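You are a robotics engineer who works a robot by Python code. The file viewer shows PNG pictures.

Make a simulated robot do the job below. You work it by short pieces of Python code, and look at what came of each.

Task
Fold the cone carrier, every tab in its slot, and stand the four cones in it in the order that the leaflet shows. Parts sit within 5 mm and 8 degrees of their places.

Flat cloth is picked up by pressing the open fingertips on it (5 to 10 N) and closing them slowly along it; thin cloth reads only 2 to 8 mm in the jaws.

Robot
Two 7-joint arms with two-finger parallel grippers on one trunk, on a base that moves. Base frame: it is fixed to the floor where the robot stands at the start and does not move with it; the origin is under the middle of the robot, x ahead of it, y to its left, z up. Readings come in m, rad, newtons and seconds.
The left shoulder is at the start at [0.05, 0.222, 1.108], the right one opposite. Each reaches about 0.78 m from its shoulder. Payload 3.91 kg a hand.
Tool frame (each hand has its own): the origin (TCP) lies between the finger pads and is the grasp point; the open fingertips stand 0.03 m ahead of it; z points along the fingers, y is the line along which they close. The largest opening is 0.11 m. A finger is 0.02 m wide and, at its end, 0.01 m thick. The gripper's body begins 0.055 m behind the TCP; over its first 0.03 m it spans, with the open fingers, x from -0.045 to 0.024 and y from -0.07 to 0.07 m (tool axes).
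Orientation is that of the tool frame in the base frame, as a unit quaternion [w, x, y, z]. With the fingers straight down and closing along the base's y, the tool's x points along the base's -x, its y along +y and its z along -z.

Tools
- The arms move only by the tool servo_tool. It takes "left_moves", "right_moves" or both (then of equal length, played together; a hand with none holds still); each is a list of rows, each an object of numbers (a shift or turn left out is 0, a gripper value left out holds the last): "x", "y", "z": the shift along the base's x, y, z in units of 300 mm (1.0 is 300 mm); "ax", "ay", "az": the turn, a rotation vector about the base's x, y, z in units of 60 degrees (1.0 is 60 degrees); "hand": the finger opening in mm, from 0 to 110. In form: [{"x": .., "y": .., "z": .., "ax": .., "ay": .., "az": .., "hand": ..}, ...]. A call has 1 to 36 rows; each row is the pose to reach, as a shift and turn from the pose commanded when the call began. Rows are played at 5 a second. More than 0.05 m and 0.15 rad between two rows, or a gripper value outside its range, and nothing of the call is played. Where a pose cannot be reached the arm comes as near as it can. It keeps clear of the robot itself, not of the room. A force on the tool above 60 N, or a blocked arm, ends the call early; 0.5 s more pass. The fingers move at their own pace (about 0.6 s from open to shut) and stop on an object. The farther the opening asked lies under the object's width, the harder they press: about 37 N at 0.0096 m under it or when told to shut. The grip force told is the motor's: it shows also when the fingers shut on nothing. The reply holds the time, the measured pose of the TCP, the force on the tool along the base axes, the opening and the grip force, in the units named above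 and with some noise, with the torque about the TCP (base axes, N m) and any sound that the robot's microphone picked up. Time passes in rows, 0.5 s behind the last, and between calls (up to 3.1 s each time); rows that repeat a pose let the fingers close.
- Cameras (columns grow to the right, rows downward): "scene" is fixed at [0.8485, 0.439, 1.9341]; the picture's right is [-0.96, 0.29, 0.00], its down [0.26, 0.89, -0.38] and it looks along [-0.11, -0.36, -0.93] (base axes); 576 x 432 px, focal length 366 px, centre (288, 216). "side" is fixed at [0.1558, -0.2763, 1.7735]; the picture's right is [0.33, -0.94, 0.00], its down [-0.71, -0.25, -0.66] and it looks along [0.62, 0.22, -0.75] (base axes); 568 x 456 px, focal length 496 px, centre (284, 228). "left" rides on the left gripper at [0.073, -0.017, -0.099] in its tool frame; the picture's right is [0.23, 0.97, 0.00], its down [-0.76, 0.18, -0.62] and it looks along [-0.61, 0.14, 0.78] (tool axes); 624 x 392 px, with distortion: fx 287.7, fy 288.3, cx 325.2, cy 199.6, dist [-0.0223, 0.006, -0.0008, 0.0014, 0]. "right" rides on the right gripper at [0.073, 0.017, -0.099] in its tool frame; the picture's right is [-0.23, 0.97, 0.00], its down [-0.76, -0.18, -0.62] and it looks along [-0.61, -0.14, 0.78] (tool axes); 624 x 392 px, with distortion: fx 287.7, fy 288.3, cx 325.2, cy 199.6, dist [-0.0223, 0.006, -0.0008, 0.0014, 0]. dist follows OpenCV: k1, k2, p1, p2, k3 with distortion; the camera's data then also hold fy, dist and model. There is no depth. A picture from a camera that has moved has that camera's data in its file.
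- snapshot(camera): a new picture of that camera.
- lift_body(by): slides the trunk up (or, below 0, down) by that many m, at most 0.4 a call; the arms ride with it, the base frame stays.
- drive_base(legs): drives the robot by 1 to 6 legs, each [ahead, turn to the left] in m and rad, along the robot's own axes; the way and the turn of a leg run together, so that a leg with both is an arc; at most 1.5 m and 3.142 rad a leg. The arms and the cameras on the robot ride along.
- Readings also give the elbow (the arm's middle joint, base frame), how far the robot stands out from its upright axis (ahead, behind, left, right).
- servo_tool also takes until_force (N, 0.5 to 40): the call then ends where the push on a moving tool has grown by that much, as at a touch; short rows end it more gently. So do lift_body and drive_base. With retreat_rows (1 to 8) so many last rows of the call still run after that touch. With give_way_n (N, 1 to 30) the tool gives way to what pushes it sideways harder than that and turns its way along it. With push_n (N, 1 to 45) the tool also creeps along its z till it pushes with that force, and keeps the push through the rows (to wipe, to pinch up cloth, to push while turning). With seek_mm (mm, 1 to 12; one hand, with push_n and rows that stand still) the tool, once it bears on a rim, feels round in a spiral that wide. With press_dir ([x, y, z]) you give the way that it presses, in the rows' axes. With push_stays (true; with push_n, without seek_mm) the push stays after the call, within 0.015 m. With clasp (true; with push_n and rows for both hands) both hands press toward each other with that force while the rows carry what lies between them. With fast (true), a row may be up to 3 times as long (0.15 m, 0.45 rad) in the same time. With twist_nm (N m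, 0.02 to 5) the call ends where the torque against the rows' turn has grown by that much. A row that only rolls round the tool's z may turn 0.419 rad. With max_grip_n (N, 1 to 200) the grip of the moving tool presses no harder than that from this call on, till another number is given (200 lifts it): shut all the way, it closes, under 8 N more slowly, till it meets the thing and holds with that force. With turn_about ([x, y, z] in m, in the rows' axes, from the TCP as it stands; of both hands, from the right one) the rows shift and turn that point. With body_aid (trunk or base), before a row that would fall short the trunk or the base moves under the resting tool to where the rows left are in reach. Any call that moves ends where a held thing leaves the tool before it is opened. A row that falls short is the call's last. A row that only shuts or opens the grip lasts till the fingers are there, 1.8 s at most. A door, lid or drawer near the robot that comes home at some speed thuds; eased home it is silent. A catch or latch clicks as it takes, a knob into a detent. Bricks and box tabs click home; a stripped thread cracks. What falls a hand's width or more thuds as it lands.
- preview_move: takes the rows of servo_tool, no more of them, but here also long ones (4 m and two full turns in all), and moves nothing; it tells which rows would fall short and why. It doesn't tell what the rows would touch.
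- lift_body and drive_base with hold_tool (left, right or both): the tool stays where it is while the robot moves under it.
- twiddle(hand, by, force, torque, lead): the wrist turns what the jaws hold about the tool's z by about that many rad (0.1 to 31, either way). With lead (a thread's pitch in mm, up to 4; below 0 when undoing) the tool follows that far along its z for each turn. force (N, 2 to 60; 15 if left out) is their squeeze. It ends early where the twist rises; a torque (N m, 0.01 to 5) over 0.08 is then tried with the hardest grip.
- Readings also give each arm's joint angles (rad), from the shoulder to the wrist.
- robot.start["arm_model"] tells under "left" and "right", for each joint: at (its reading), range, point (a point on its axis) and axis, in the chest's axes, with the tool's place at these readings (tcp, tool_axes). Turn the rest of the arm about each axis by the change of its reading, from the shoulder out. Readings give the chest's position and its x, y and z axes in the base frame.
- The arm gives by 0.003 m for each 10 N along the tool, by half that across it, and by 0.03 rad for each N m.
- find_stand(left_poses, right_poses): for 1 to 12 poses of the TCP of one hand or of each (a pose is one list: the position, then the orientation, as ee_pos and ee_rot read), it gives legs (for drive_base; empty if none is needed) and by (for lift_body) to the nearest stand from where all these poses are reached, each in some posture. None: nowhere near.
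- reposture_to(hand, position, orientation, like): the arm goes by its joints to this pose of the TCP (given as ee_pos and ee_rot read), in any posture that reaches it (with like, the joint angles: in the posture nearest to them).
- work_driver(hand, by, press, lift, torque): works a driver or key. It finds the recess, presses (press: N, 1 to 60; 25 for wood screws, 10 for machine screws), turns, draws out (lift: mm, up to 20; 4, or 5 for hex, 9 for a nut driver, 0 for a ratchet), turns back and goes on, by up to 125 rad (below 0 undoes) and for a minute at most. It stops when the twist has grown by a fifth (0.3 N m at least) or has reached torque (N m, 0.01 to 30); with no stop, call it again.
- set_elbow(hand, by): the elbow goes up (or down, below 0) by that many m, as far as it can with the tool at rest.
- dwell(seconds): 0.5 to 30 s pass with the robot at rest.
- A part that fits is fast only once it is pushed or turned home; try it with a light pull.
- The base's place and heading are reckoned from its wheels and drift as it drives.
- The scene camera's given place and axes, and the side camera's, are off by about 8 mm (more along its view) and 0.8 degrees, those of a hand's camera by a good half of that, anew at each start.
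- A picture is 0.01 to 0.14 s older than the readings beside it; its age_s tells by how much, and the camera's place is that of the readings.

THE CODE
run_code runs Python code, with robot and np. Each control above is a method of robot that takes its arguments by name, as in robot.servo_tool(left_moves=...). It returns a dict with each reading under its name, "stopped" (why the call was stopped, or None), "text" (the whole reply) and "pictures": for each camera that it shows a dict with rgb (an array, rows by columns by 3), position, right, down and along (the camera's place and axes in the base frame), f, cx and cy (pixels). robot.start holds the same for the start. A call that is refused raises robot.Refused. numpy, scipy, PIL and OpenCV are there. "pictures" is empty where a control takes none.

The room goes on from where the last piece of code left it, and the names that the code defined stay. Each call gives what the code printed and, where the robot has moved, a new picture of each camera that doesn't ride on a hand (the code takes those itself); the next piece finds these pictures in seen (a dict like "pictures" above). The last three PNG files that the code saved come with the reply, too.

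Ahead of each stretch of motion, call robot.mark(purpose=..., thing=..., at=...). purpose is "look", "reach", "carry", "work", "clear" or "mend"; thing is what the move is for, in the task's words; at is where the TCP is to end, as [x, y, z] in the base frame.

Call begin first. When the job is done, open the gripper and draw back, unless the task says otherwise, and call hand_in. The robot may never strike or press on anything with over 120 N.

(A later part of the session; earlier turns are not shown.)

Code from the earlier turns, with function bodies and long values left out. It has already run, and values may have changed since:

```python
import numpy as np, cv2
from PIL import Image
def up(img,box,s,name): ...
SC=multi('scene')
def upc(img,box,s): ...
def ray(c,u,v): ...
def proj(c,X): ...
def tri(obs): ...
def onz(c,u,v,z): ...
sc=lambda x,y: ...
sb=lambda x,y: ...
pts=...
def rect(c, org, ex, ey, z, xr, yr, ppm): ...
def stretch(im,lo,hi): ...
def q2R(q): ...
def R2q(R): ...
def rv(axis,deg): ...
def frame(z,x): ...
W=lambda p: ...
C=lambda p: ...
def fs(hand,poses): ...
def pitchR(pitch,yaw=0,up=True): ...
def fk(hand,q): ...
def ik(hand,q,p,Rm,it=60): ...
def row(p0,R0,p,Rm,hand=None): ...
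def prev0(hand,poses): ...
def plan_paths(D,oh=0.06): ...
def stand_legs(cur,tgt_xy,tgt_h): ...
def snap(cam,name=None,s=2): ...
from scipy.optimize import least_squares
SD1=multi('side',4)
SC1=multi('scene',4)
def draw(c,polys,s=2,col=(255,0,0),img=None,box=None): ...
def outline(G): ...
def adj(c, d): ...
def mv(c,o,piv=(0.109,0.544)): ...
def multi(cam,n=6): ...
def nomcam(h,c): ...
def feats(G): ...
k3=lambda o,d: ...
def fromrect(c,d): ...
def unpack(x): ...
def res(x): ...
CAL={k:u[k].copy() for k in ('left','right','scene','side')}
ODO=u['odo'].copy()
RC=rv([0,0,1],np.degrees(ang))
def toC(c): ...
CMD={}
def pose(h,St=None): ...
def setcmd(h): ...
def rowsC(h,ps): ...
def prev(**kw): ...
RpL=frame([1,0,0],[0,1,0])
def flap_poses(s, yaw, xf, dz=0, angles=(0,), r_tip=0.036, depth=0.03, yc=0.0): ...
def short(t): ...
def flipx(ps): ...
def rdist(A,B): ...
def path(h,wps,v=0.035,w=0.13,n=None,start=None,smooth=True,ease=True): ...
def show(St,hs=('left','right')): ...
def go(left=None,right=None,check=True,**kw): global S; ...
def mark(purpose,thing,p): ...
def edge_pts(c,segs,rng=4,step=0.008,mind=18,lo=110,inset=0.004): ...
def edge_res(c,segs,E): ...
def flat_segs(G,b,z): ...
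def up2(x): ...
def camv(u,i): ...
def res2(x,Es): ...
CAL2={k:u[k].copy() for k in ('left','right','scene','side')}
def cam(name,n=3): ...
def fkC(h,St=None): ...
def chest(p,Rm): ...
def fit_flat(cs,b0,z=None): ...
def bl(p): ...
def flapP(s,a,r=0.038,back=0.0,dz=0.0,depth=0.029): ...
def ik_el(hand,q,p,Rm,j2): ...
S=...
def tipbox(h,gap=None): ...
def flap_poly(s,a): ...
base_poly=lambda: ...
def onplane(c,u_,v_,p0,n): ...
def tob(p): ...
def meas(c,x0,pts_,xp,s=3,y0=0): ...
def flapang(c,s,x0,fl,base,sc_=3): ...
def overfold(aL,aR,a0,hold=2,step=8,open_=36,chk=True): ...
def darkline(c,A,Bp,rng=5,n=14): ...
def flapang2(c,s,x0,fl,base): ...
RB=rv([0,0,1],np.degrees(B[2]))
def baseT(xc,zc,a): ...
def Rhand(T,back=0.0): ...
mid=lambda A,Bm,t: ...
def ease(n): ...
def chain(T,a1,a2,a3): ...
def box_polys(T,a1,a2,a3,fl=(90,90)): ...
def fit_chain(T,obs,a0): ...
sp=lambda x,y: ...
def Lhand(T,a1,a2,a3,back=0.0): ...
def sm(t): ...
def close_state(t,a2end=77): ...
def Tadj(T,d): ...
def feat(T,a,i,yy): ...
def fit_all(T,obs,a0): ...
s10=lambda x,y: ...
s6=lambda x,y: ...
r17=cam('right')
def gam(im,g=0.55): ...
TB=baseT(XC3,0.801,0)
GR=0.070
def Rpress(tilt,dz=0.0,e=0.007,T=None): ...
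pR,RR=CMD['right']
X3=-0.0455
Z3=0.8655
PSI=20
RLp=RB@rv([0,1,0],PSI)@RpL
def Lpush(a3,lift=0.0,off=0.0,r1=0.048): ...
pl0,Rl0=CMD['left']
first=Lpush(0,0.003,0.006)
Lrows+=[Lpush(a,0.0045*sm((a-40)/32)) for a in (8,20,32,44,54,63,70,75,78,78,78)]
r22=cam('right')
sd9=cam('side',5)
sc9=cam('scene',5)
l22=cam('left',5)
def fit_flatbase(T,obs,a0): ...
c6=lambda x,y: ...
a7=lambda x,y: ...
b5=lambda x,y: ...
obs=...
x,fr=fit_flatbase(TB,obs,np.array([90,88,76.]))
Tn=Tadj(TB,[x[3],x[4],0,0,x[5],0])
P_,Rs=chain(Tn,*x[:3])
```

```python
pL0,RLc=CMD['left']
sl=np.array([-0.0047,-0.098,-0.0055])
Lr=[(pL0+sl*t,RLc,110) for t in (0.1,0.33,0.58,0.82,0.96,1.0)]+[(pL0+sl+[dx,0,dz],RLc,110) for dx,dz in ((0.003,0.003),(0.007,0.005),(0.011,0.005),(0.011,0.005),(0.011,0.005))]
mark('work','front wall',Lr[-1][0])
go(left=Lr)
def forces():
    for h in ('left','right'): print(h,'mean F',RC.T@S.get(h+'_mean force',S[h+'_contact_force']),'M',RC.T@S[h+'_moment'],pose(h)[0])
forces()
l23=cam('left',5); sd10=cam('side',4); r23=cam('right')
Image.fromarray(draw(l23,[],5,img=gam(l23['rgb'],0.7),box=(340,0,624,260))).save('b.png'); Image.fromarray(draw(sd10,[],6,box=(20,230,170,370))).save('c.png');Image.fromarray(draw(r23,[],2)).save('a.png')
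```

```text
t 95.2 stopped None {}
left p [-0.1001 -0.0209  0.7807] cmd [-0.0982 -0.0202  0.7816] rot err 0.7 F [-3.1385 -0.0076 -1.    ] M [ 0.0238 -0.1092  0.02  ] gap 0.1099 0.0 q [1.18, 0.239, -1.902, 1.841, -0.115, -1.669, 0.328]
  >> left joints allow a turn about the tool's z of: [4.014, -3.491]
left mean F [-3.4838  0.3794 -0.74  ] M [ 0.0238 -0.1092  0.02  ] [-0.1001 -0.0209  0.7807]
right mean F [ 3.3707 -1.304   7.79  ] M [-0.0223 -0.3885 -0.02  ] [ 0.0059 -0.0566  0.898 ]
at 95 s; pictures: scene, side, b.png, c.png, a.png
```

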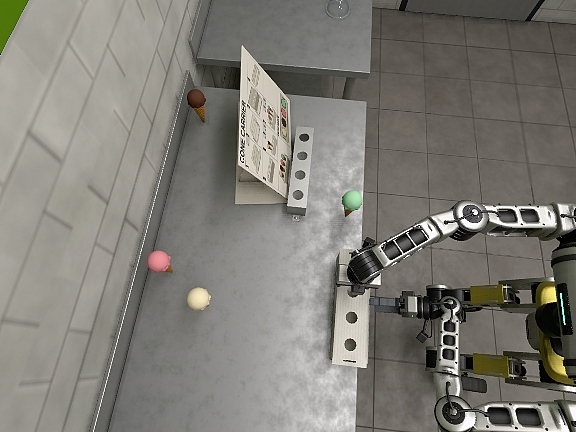

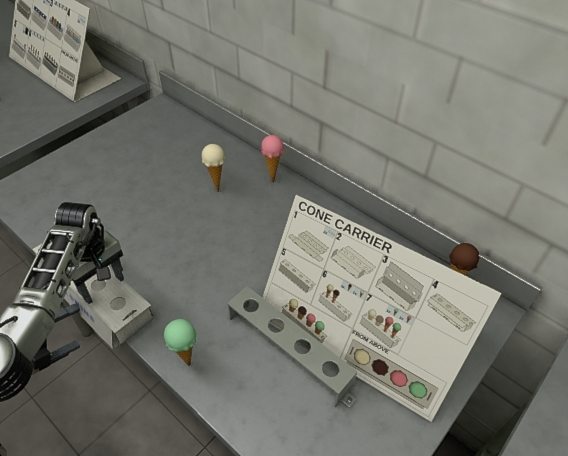

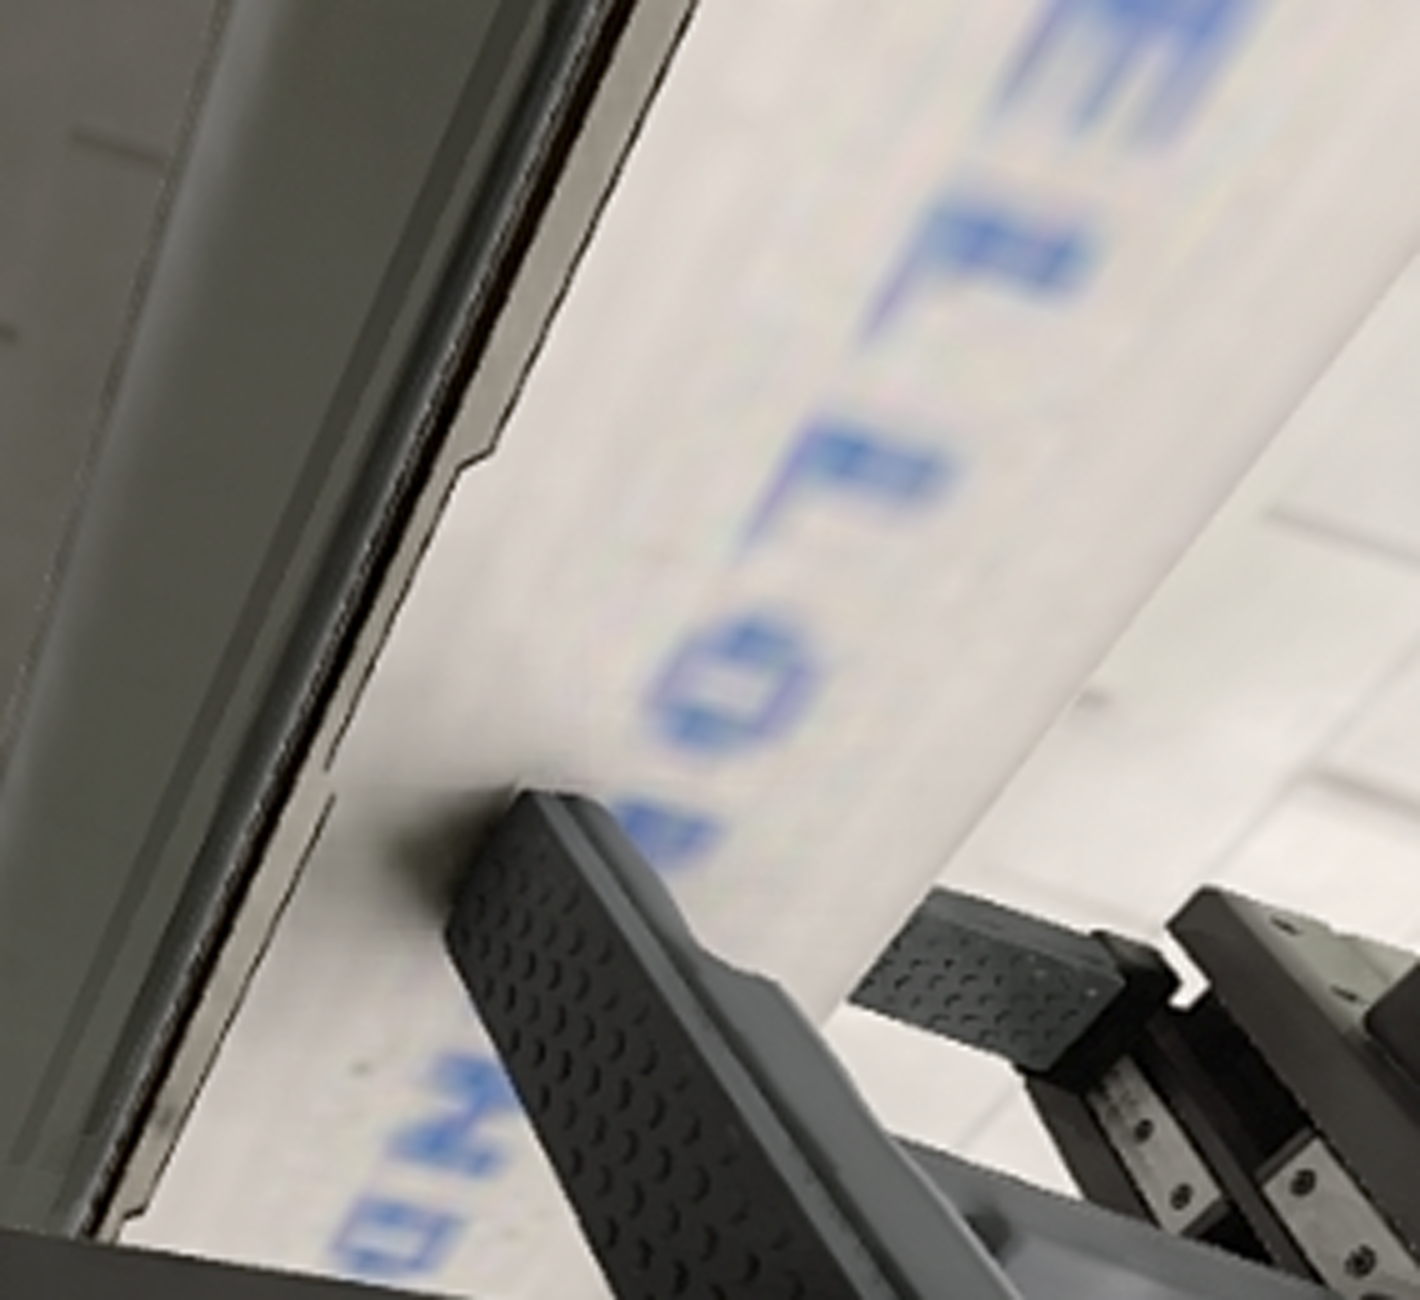

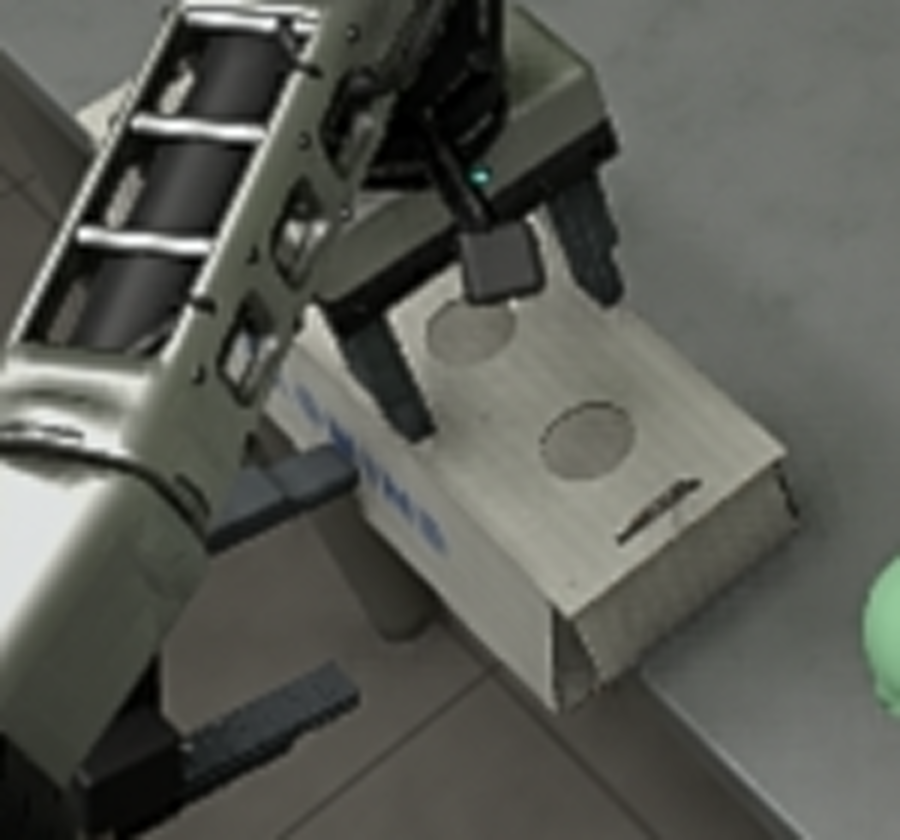

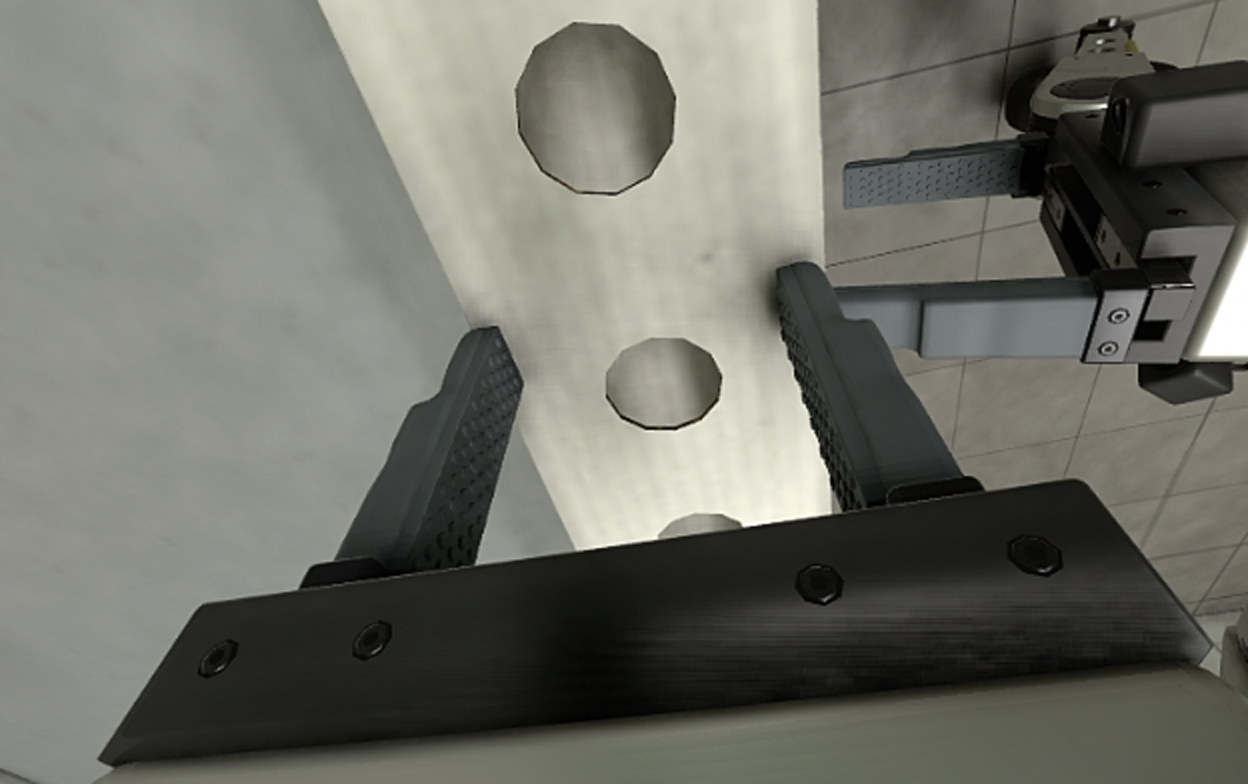

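```python
pL1,RLc=CMD['left']
Lr=[(pL1+[dx,0,dz],RLc,110) for dx,dz in ((0.001,0.003),(0.002,0.006),(0.003,0.009),(0.003,0.009),(0.003,0.009))]
mark('work','front wall',Lr[-1][0])
go(left=Lr); forces()
l24=cam('left',5); r24=cam('right')
Image.fromarray(draw(l24,[],5,img=gam(l24['rgb'],0.7),box=(340,0,624,260))).save('b.png');Image.fromarray(draw(r24,[],2)).save('a.png')
```

```text
t 96.3 stopped None {}
left p [-0.0971 -0.0194  0.7884] cmd [-0.0952 -0.0202  0.7906] rot err 0.5 F [-3.2616 -0.4922 -2.2   ] M [-0.0138 -0.0708  0.01  ] gap 0.1094 0.1 q [1.196, 0.246, -1.885, 1.852, -0.096, -1.665, 0.311]
  >> left joints allow a turn about the tool's z of: [4.014, -3.665]
left mean F [-3.4192  0.1463 -2.34  ] M [-0.0138 -0.0708  0.01  ] [-0.0971 -0.0194  0.7884]
right mean F [ 3.9223 -0.9117  8.84  ] M [-0.0139 -0.3308 -0.07  ] [ 0.0061 -0.0566  0.8982]
at 96 s; pictures: scene, side, b.png, a.png
```

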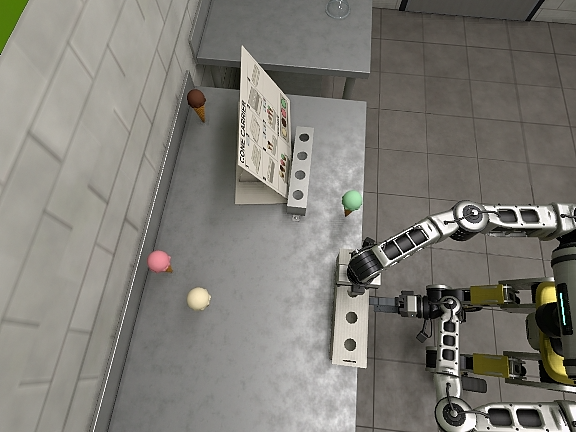

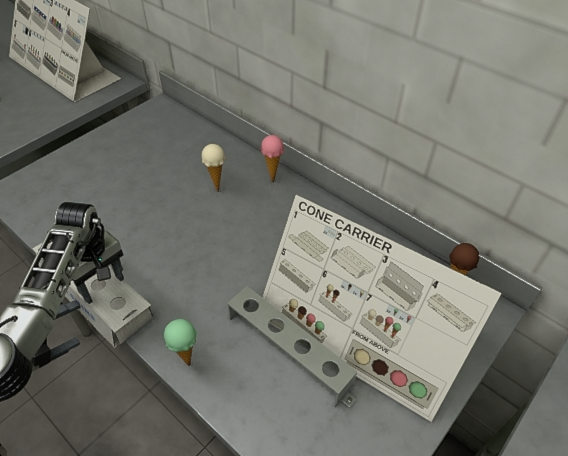

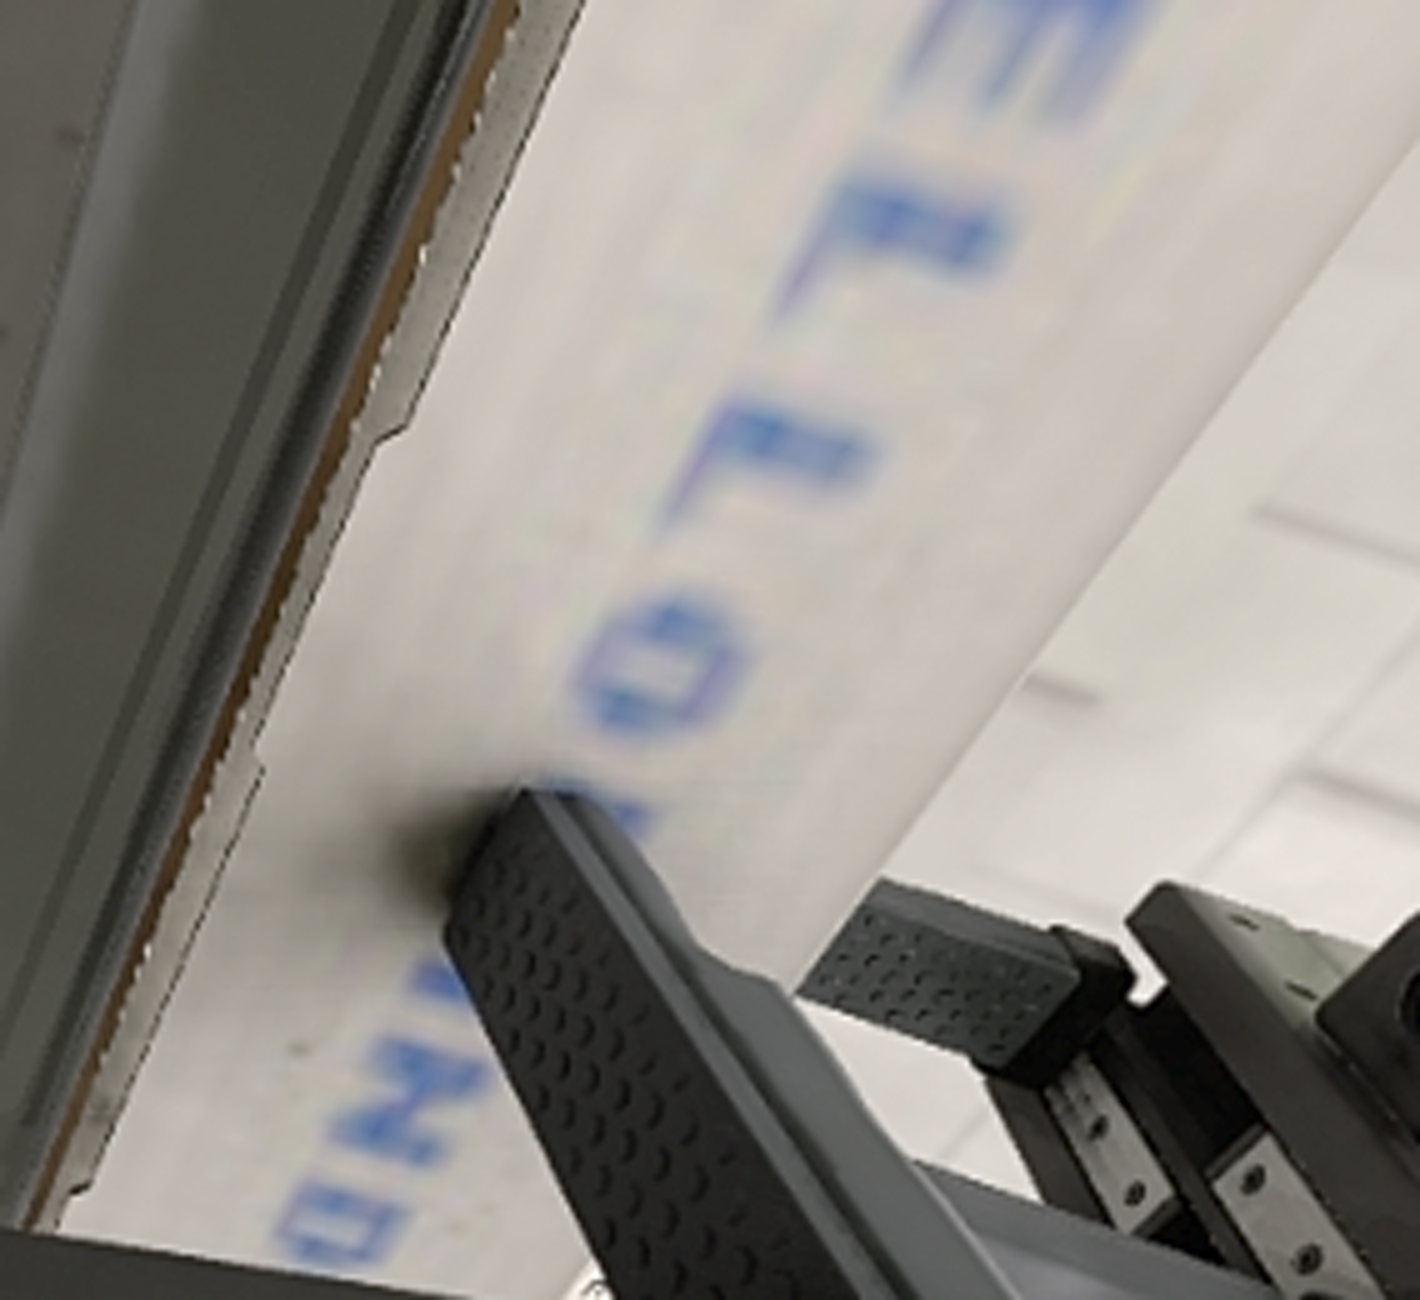

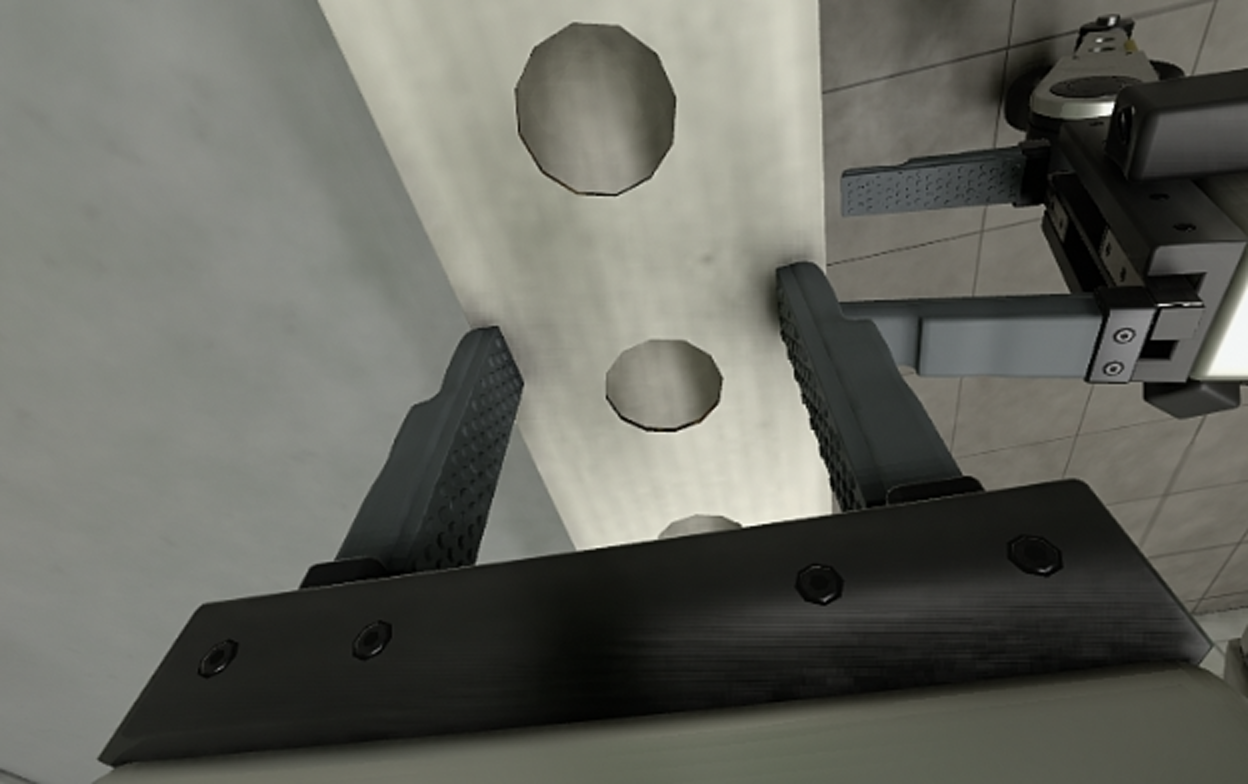

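```python
pL2,RLc=CMD['left']
Lr=[(pL2+[dx,0,dz],RLc,110) for dx,dz in ((0.0015,0),(0.003,0),(0.0045,-0.0003),(0.006,-0.0006),(0.0075,-0.001),(0.0075,-0.001),(0.0075,-0.001))]
mark('work','front wall',Lr[-1][0])
go(left=Lr,until_force=4); forces()
l25=cam('left',5); sd11=cam('side',4)
Image.fromarray(draw(l25,[],5,img=gam(l25['rgb'],0.7),box=(340,0,624,260))).save('b.png');Image.fromarray(draw(sd11,[],10,box=(70,280,160,360))).save('c.png')
```

```text
t 97.9 stopped None {}
left p [-0.0904 -0.0195  0.7885] cmd [-0.0877 -0.0202  0.7896] rot err 0.8 F [-6.8     0.2003 -0.7   ] M [-0.0315 -0.2623  0.08  ] gap 0.1094 0.1 q [1.196, 0.248, -1.883, 1.829, -0.099, -1.642, 0.311]
  >> left joints allow a turn about the tool's z of: [4.014, -3.665]
left mean F [-6.9723  0.3018 -1.56  ] M [-0.0315 -0.2623  0.08  ] [-0.0904 -0.0195  0.7885]
right mean F [ 5.0807 -1.0141  8.43  ] M [ 0.0423 -0.3615 -0.11  ] [ 0.0063 -0.0564  0.8981]
at 98 s; pictures: scene, side, b.png, c.png
```

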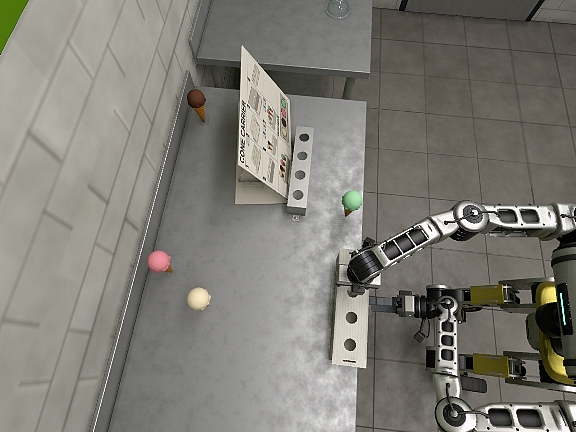

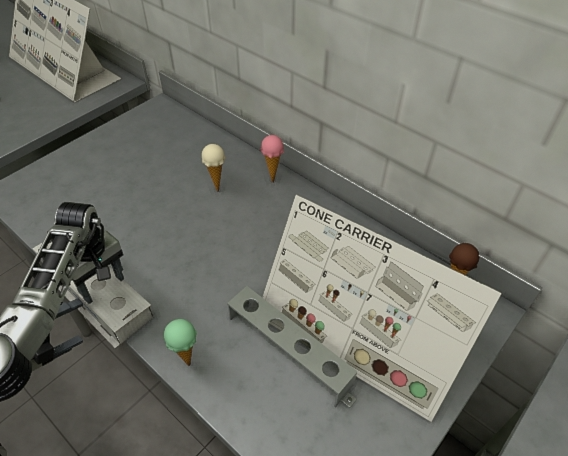

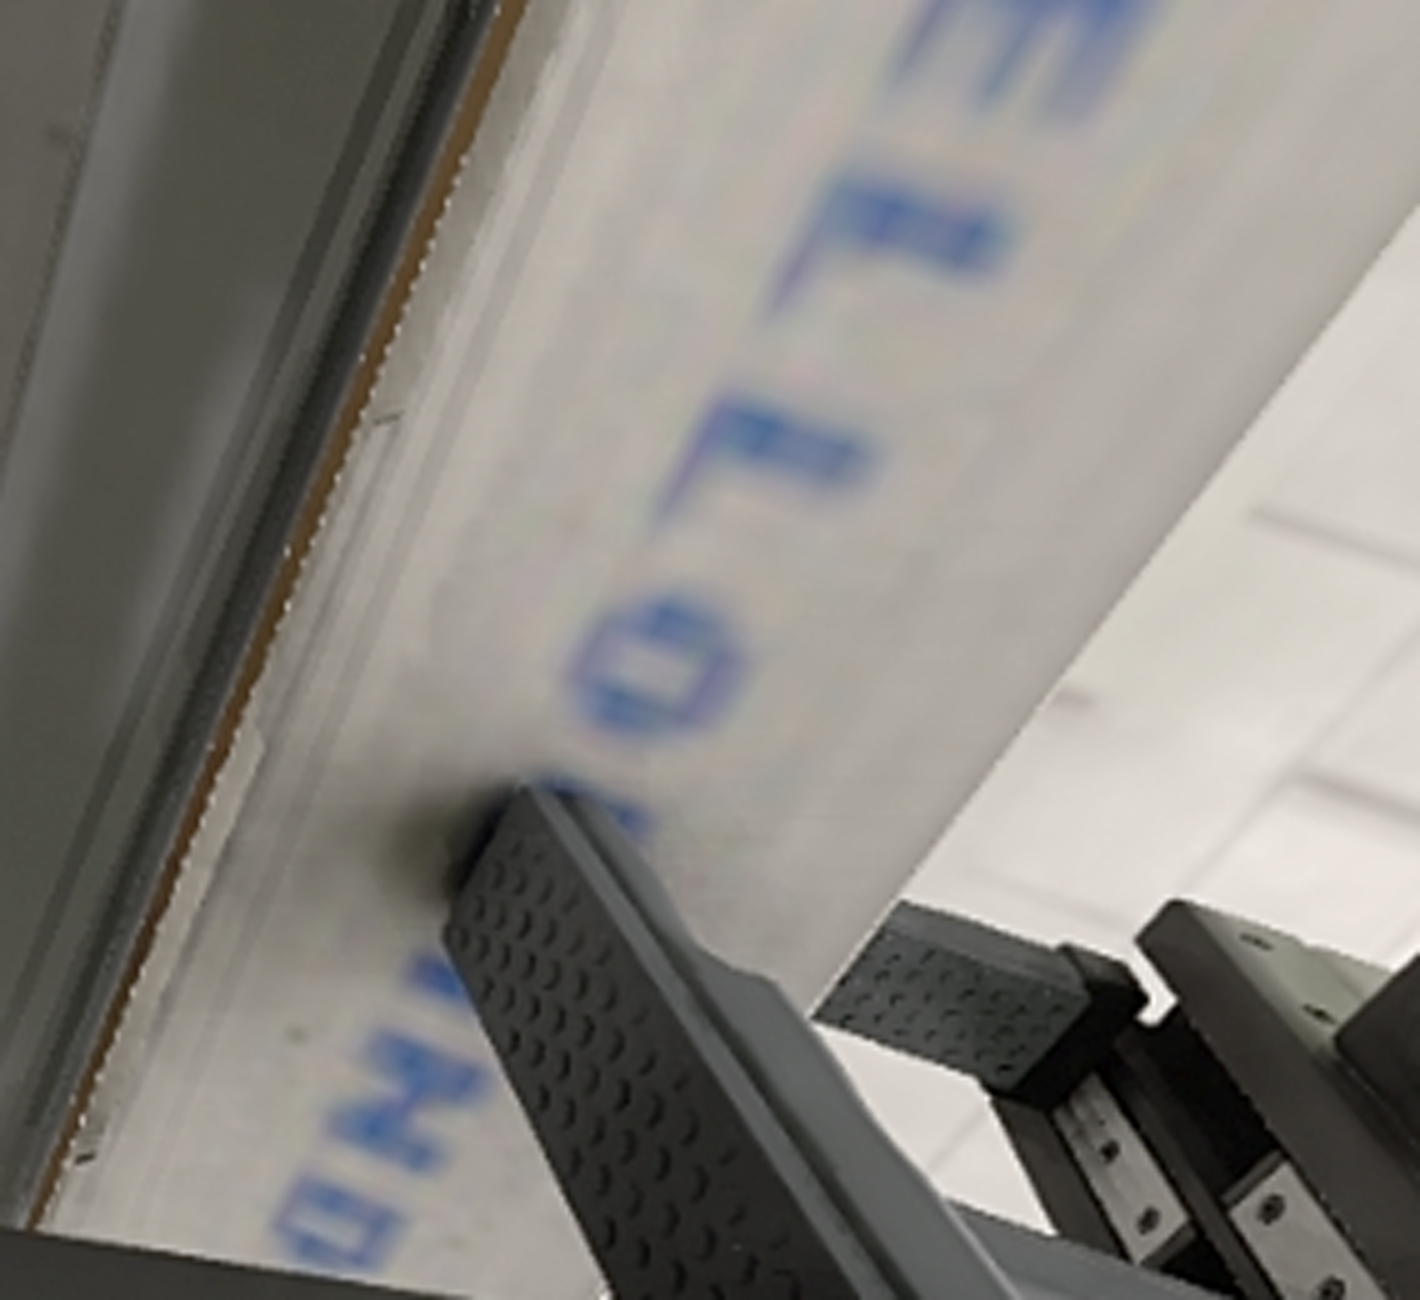

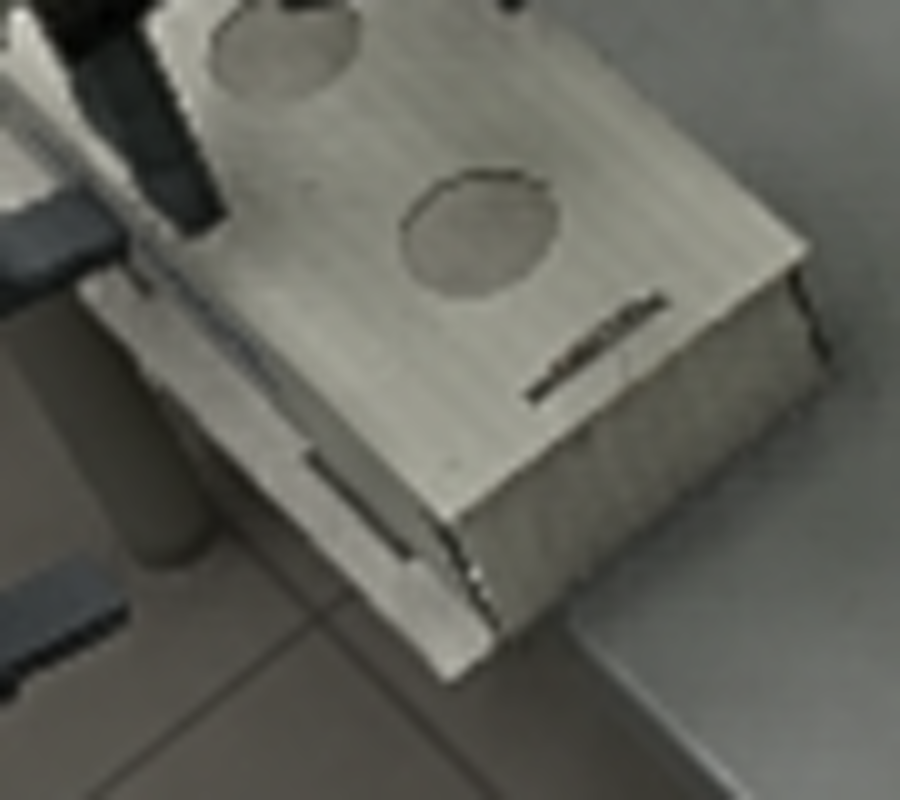

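```python
pL3,RLc=CMD['left']; pR,RR=CMD['right']; piv=pR+RR@np.array([0,-GR/2-0.003,0.03])
def Rtilt(d): Rr=RB@rv([0,1,0],-d)@RB.T; return piv+Rr@(pR-piv),Rr@RR
Rr_=[Rtilt(d) for d in (0.8,1.6,2.4,3.2,3.8,3.8,3.8,3.8)]
Lr=[(pL3+[dx,0,dz],RLc,110) for dx,dz in ((-0.0004,-0.0012),(-0.0008,-0.0024),(-0.001,-0.0036),(-0.001,-0.0046),(-0.001,-0.005),(-0.001,-0.005),(-0.001,-0.005),(-0.001,-0.005))]
mark('work','front wall tabs',Rr_[-1][0])
go(left=Lr,right=Rr_); forces()
l26=cam('left',5); sd12=cam('side',4)
Image.fromarray(draw(l26,[],5,img=gam(l26['rgb'],0.7),box=(340,0,624,260))).save('b.png');Image.fromarray(draw(sd12,[],10,box=(70,280,160,360))).save('c.png')
```

```text
t 99.6 stopped None {'heard': 'click, click, click'}
left p [-0.0904 -0.02    0.7851] cmd [-0.0887 -0.0202  0.7846] rot err 1.1 F [-4.0769  0.6848  1.2   ] M [-0.0777 -0.2815  0.06  ] gap 0.1098 0.1 q [1.187, 0.244, -1.887, 1.82, -0.113, -1.642, 0.319]
right p [ 0.0043 -0.0568  0.8978] cmd [ 0.003  -0.0546  0.8971] rot err 0.2 F [ 2.4231 -0.6155 10.5   ] M [-0.0561  0.2908  0.03  ] gap 0.0695 0.1 q [1.623, 0.003, -1.517, 0.742, 1.56, -1.634, -0.873]
  >> left joints allow a turn about the tool's z of: [4.014, -3.491]
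  >> right joints allow a turn about the tool's z of: [3.84, -2.094]
  >> heard: click, click, click
left mean F [-4.7799  1.4102  1.23  ] M [-0.0777 -0.2815  0.06  ] [-0.0904 -0.02    0.7851]
right mean F [ 3.0415 -0.2278 10.97  ] M [-0.0561  0.2908  0.03  ] [ 0.0043 -0.0568  0.8978]
at 100 s; pictures: scene, side, b.png, c.png
```

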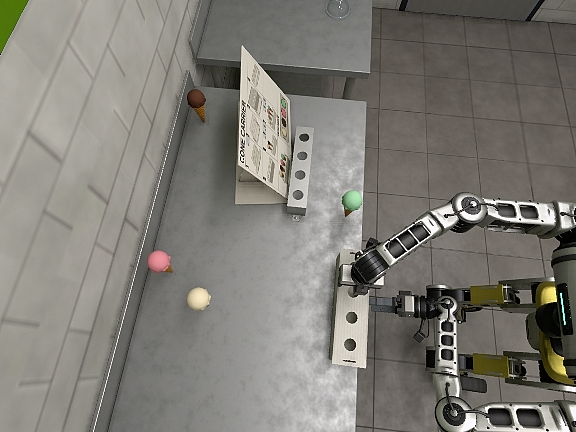

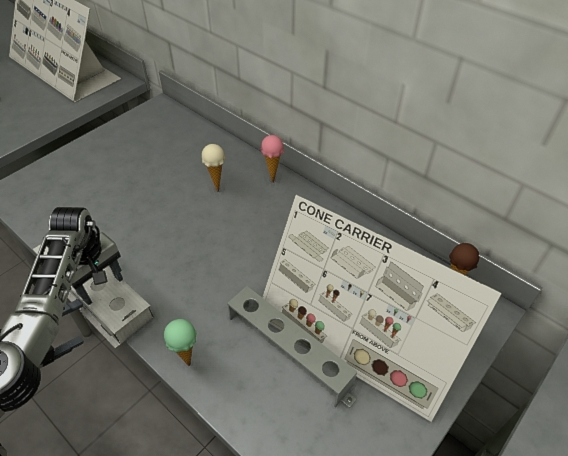

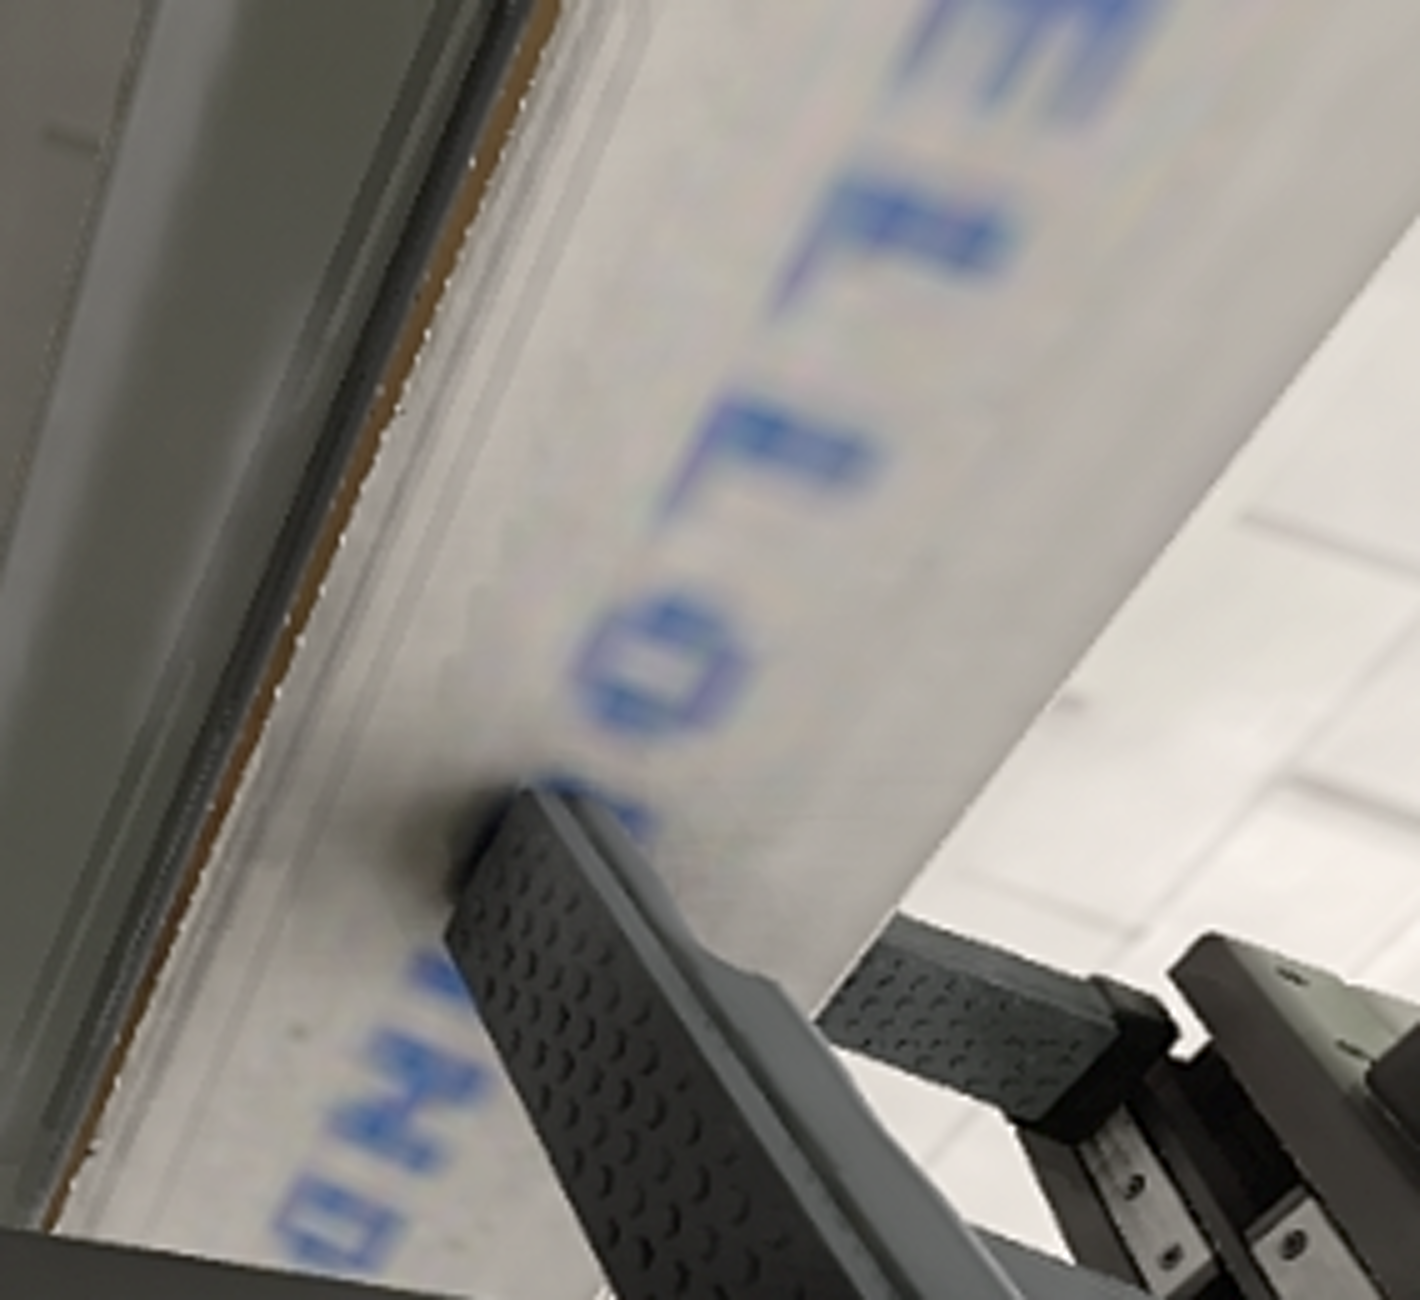

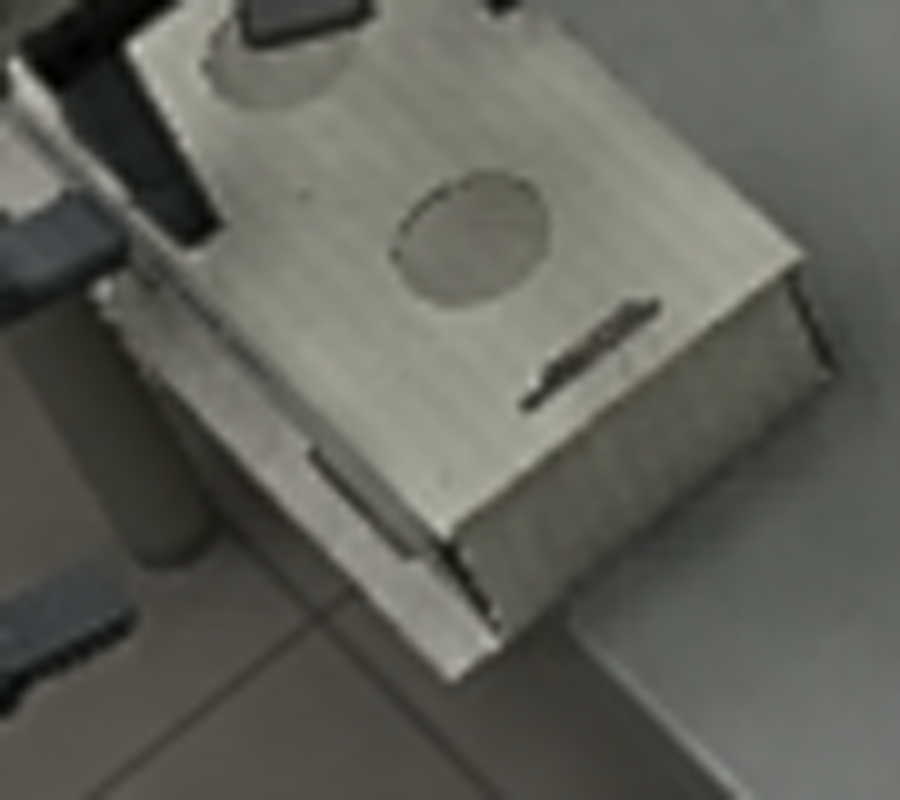

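```python
def fixc(raw,name): return adj(toC(mv(adj(raw,CAL[name]),-ODO)),CAL2[name])
FS=fixc(SC1,'scene'); FD=fixc(SD1,'side')
def mk(o): return [((FS if c is SC else FD),a,b) for c,a,b in o]
for k in ('van','str','mint','choc','strtip','leafTL','leafTR','leafBR','rack1','rack4'): print(k,*tri(mk(pts[k])))
ZC=0.7997
print('tips side',onz(FD,190+279/10,125+665/10,ZC),onz(FD,190+829/10,125+575/10,ZC),onz(FD,873/4,140+206/4,ZC),onz(FD,757/4,140+903/4,ZC))
print('tips scene',onz(FS,150+271/5,20+513/5,ZC),onz(FS,150+981/5,20+984/5,ZC))
print('leaflet base',onz(FS,150+427/5,20+917/5,ZC),onz(FS,150+688/5,20+912/5,ZC),onz(FS,150+443/5,20+410/5,ZC))
print('counter right end',onz(FS,150+1080/5,20+408/5,ZC),onz(FS,150+225/5,20+335/5,ZC))
print('splash top',tri([(FS,150+190/5,20+255/5),(FD,541,289)]))
for z in (0.82,0.86,0.9): print('2nd counter',z,onz(FS,150+1100/5,20+260/5,z),onz(FS,150+236/5,20+187/5,z))
Image.fromarray(upc(FS['rgb'],(170,0,440,130),5)).save('a.png')
Image.fromarray(draw(r17,[],2)).save('b.png')
Image.fromarray(upc(FD['rgb'],(150,305,215,375),14)).save('c.png')
```

```text
van [0.4232 0.0383 0.9284] [0.0, 0.0]
str [ 0.5529 -0.0511  0.9298] [0.0004, 0.0004]
mint [ 0.0265 -0.2947  0.9256] [0.0004, 0.0004]
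choc [ 0.5572 -0.609   0.9321] [0.0022, 0.0022]
strtip [ 0.5551 -0.0509  0.7945] [0.0001, 0.0001]
leafTL [ 0.3515 -0.3021  1.064 ] [0.0006, 0.0006]
leafTR [ 0.4039 -0.7167  1.0655] [0.0005, 0.0005]
leafBR [ 0.2568 -0.7361  0.8089] [0.0008, 0.0008]
rack1 [ 0.1883 -0.3225  0.8676] [0.0001, 0.0001]
rack4 [ 0.1882 -0.5374  0.8669] [0.0006, 0.0006]
tips side [0.4219 0.0346 0.7997] [ 0.5508 -0.0544  0.7997] [0.4226 0.0339 0.7997] [ 0.025  -0.2972  0.7997]
tips scene [ 0.5599 -0.6081  0.7997] [ 0.0255 -0.2916  0.7997]
leaflet base [ 0.395  -0.3009  0.7997] [ 0.2223 -0.3228  0.7997] [ 0.449  -0.713   0.7997]
counter right end [-0.0264 -0.7647  0.7997] [ 0.6259 -0.7654  0.7997]
splash top (array([ 0.6327, -0.7676,  0.879 ]), [0.0005, 0.0005])
2nd counter 0.82 [-0.0343 -0.889   0.82  ] [ 0.6379 -0.8918  0.82  ]
2nd counter 0.86 [-0.027  -0.8505  0.86  ] [ 0.6207 -0.8531  0.86  ]
2nd counter 0.9 [-0.0196 -0.8119  0.9   ] [ 0.6036 -0.8145  0.9   ]
at 100 s; pictures: a.png, b.png, c.png
```

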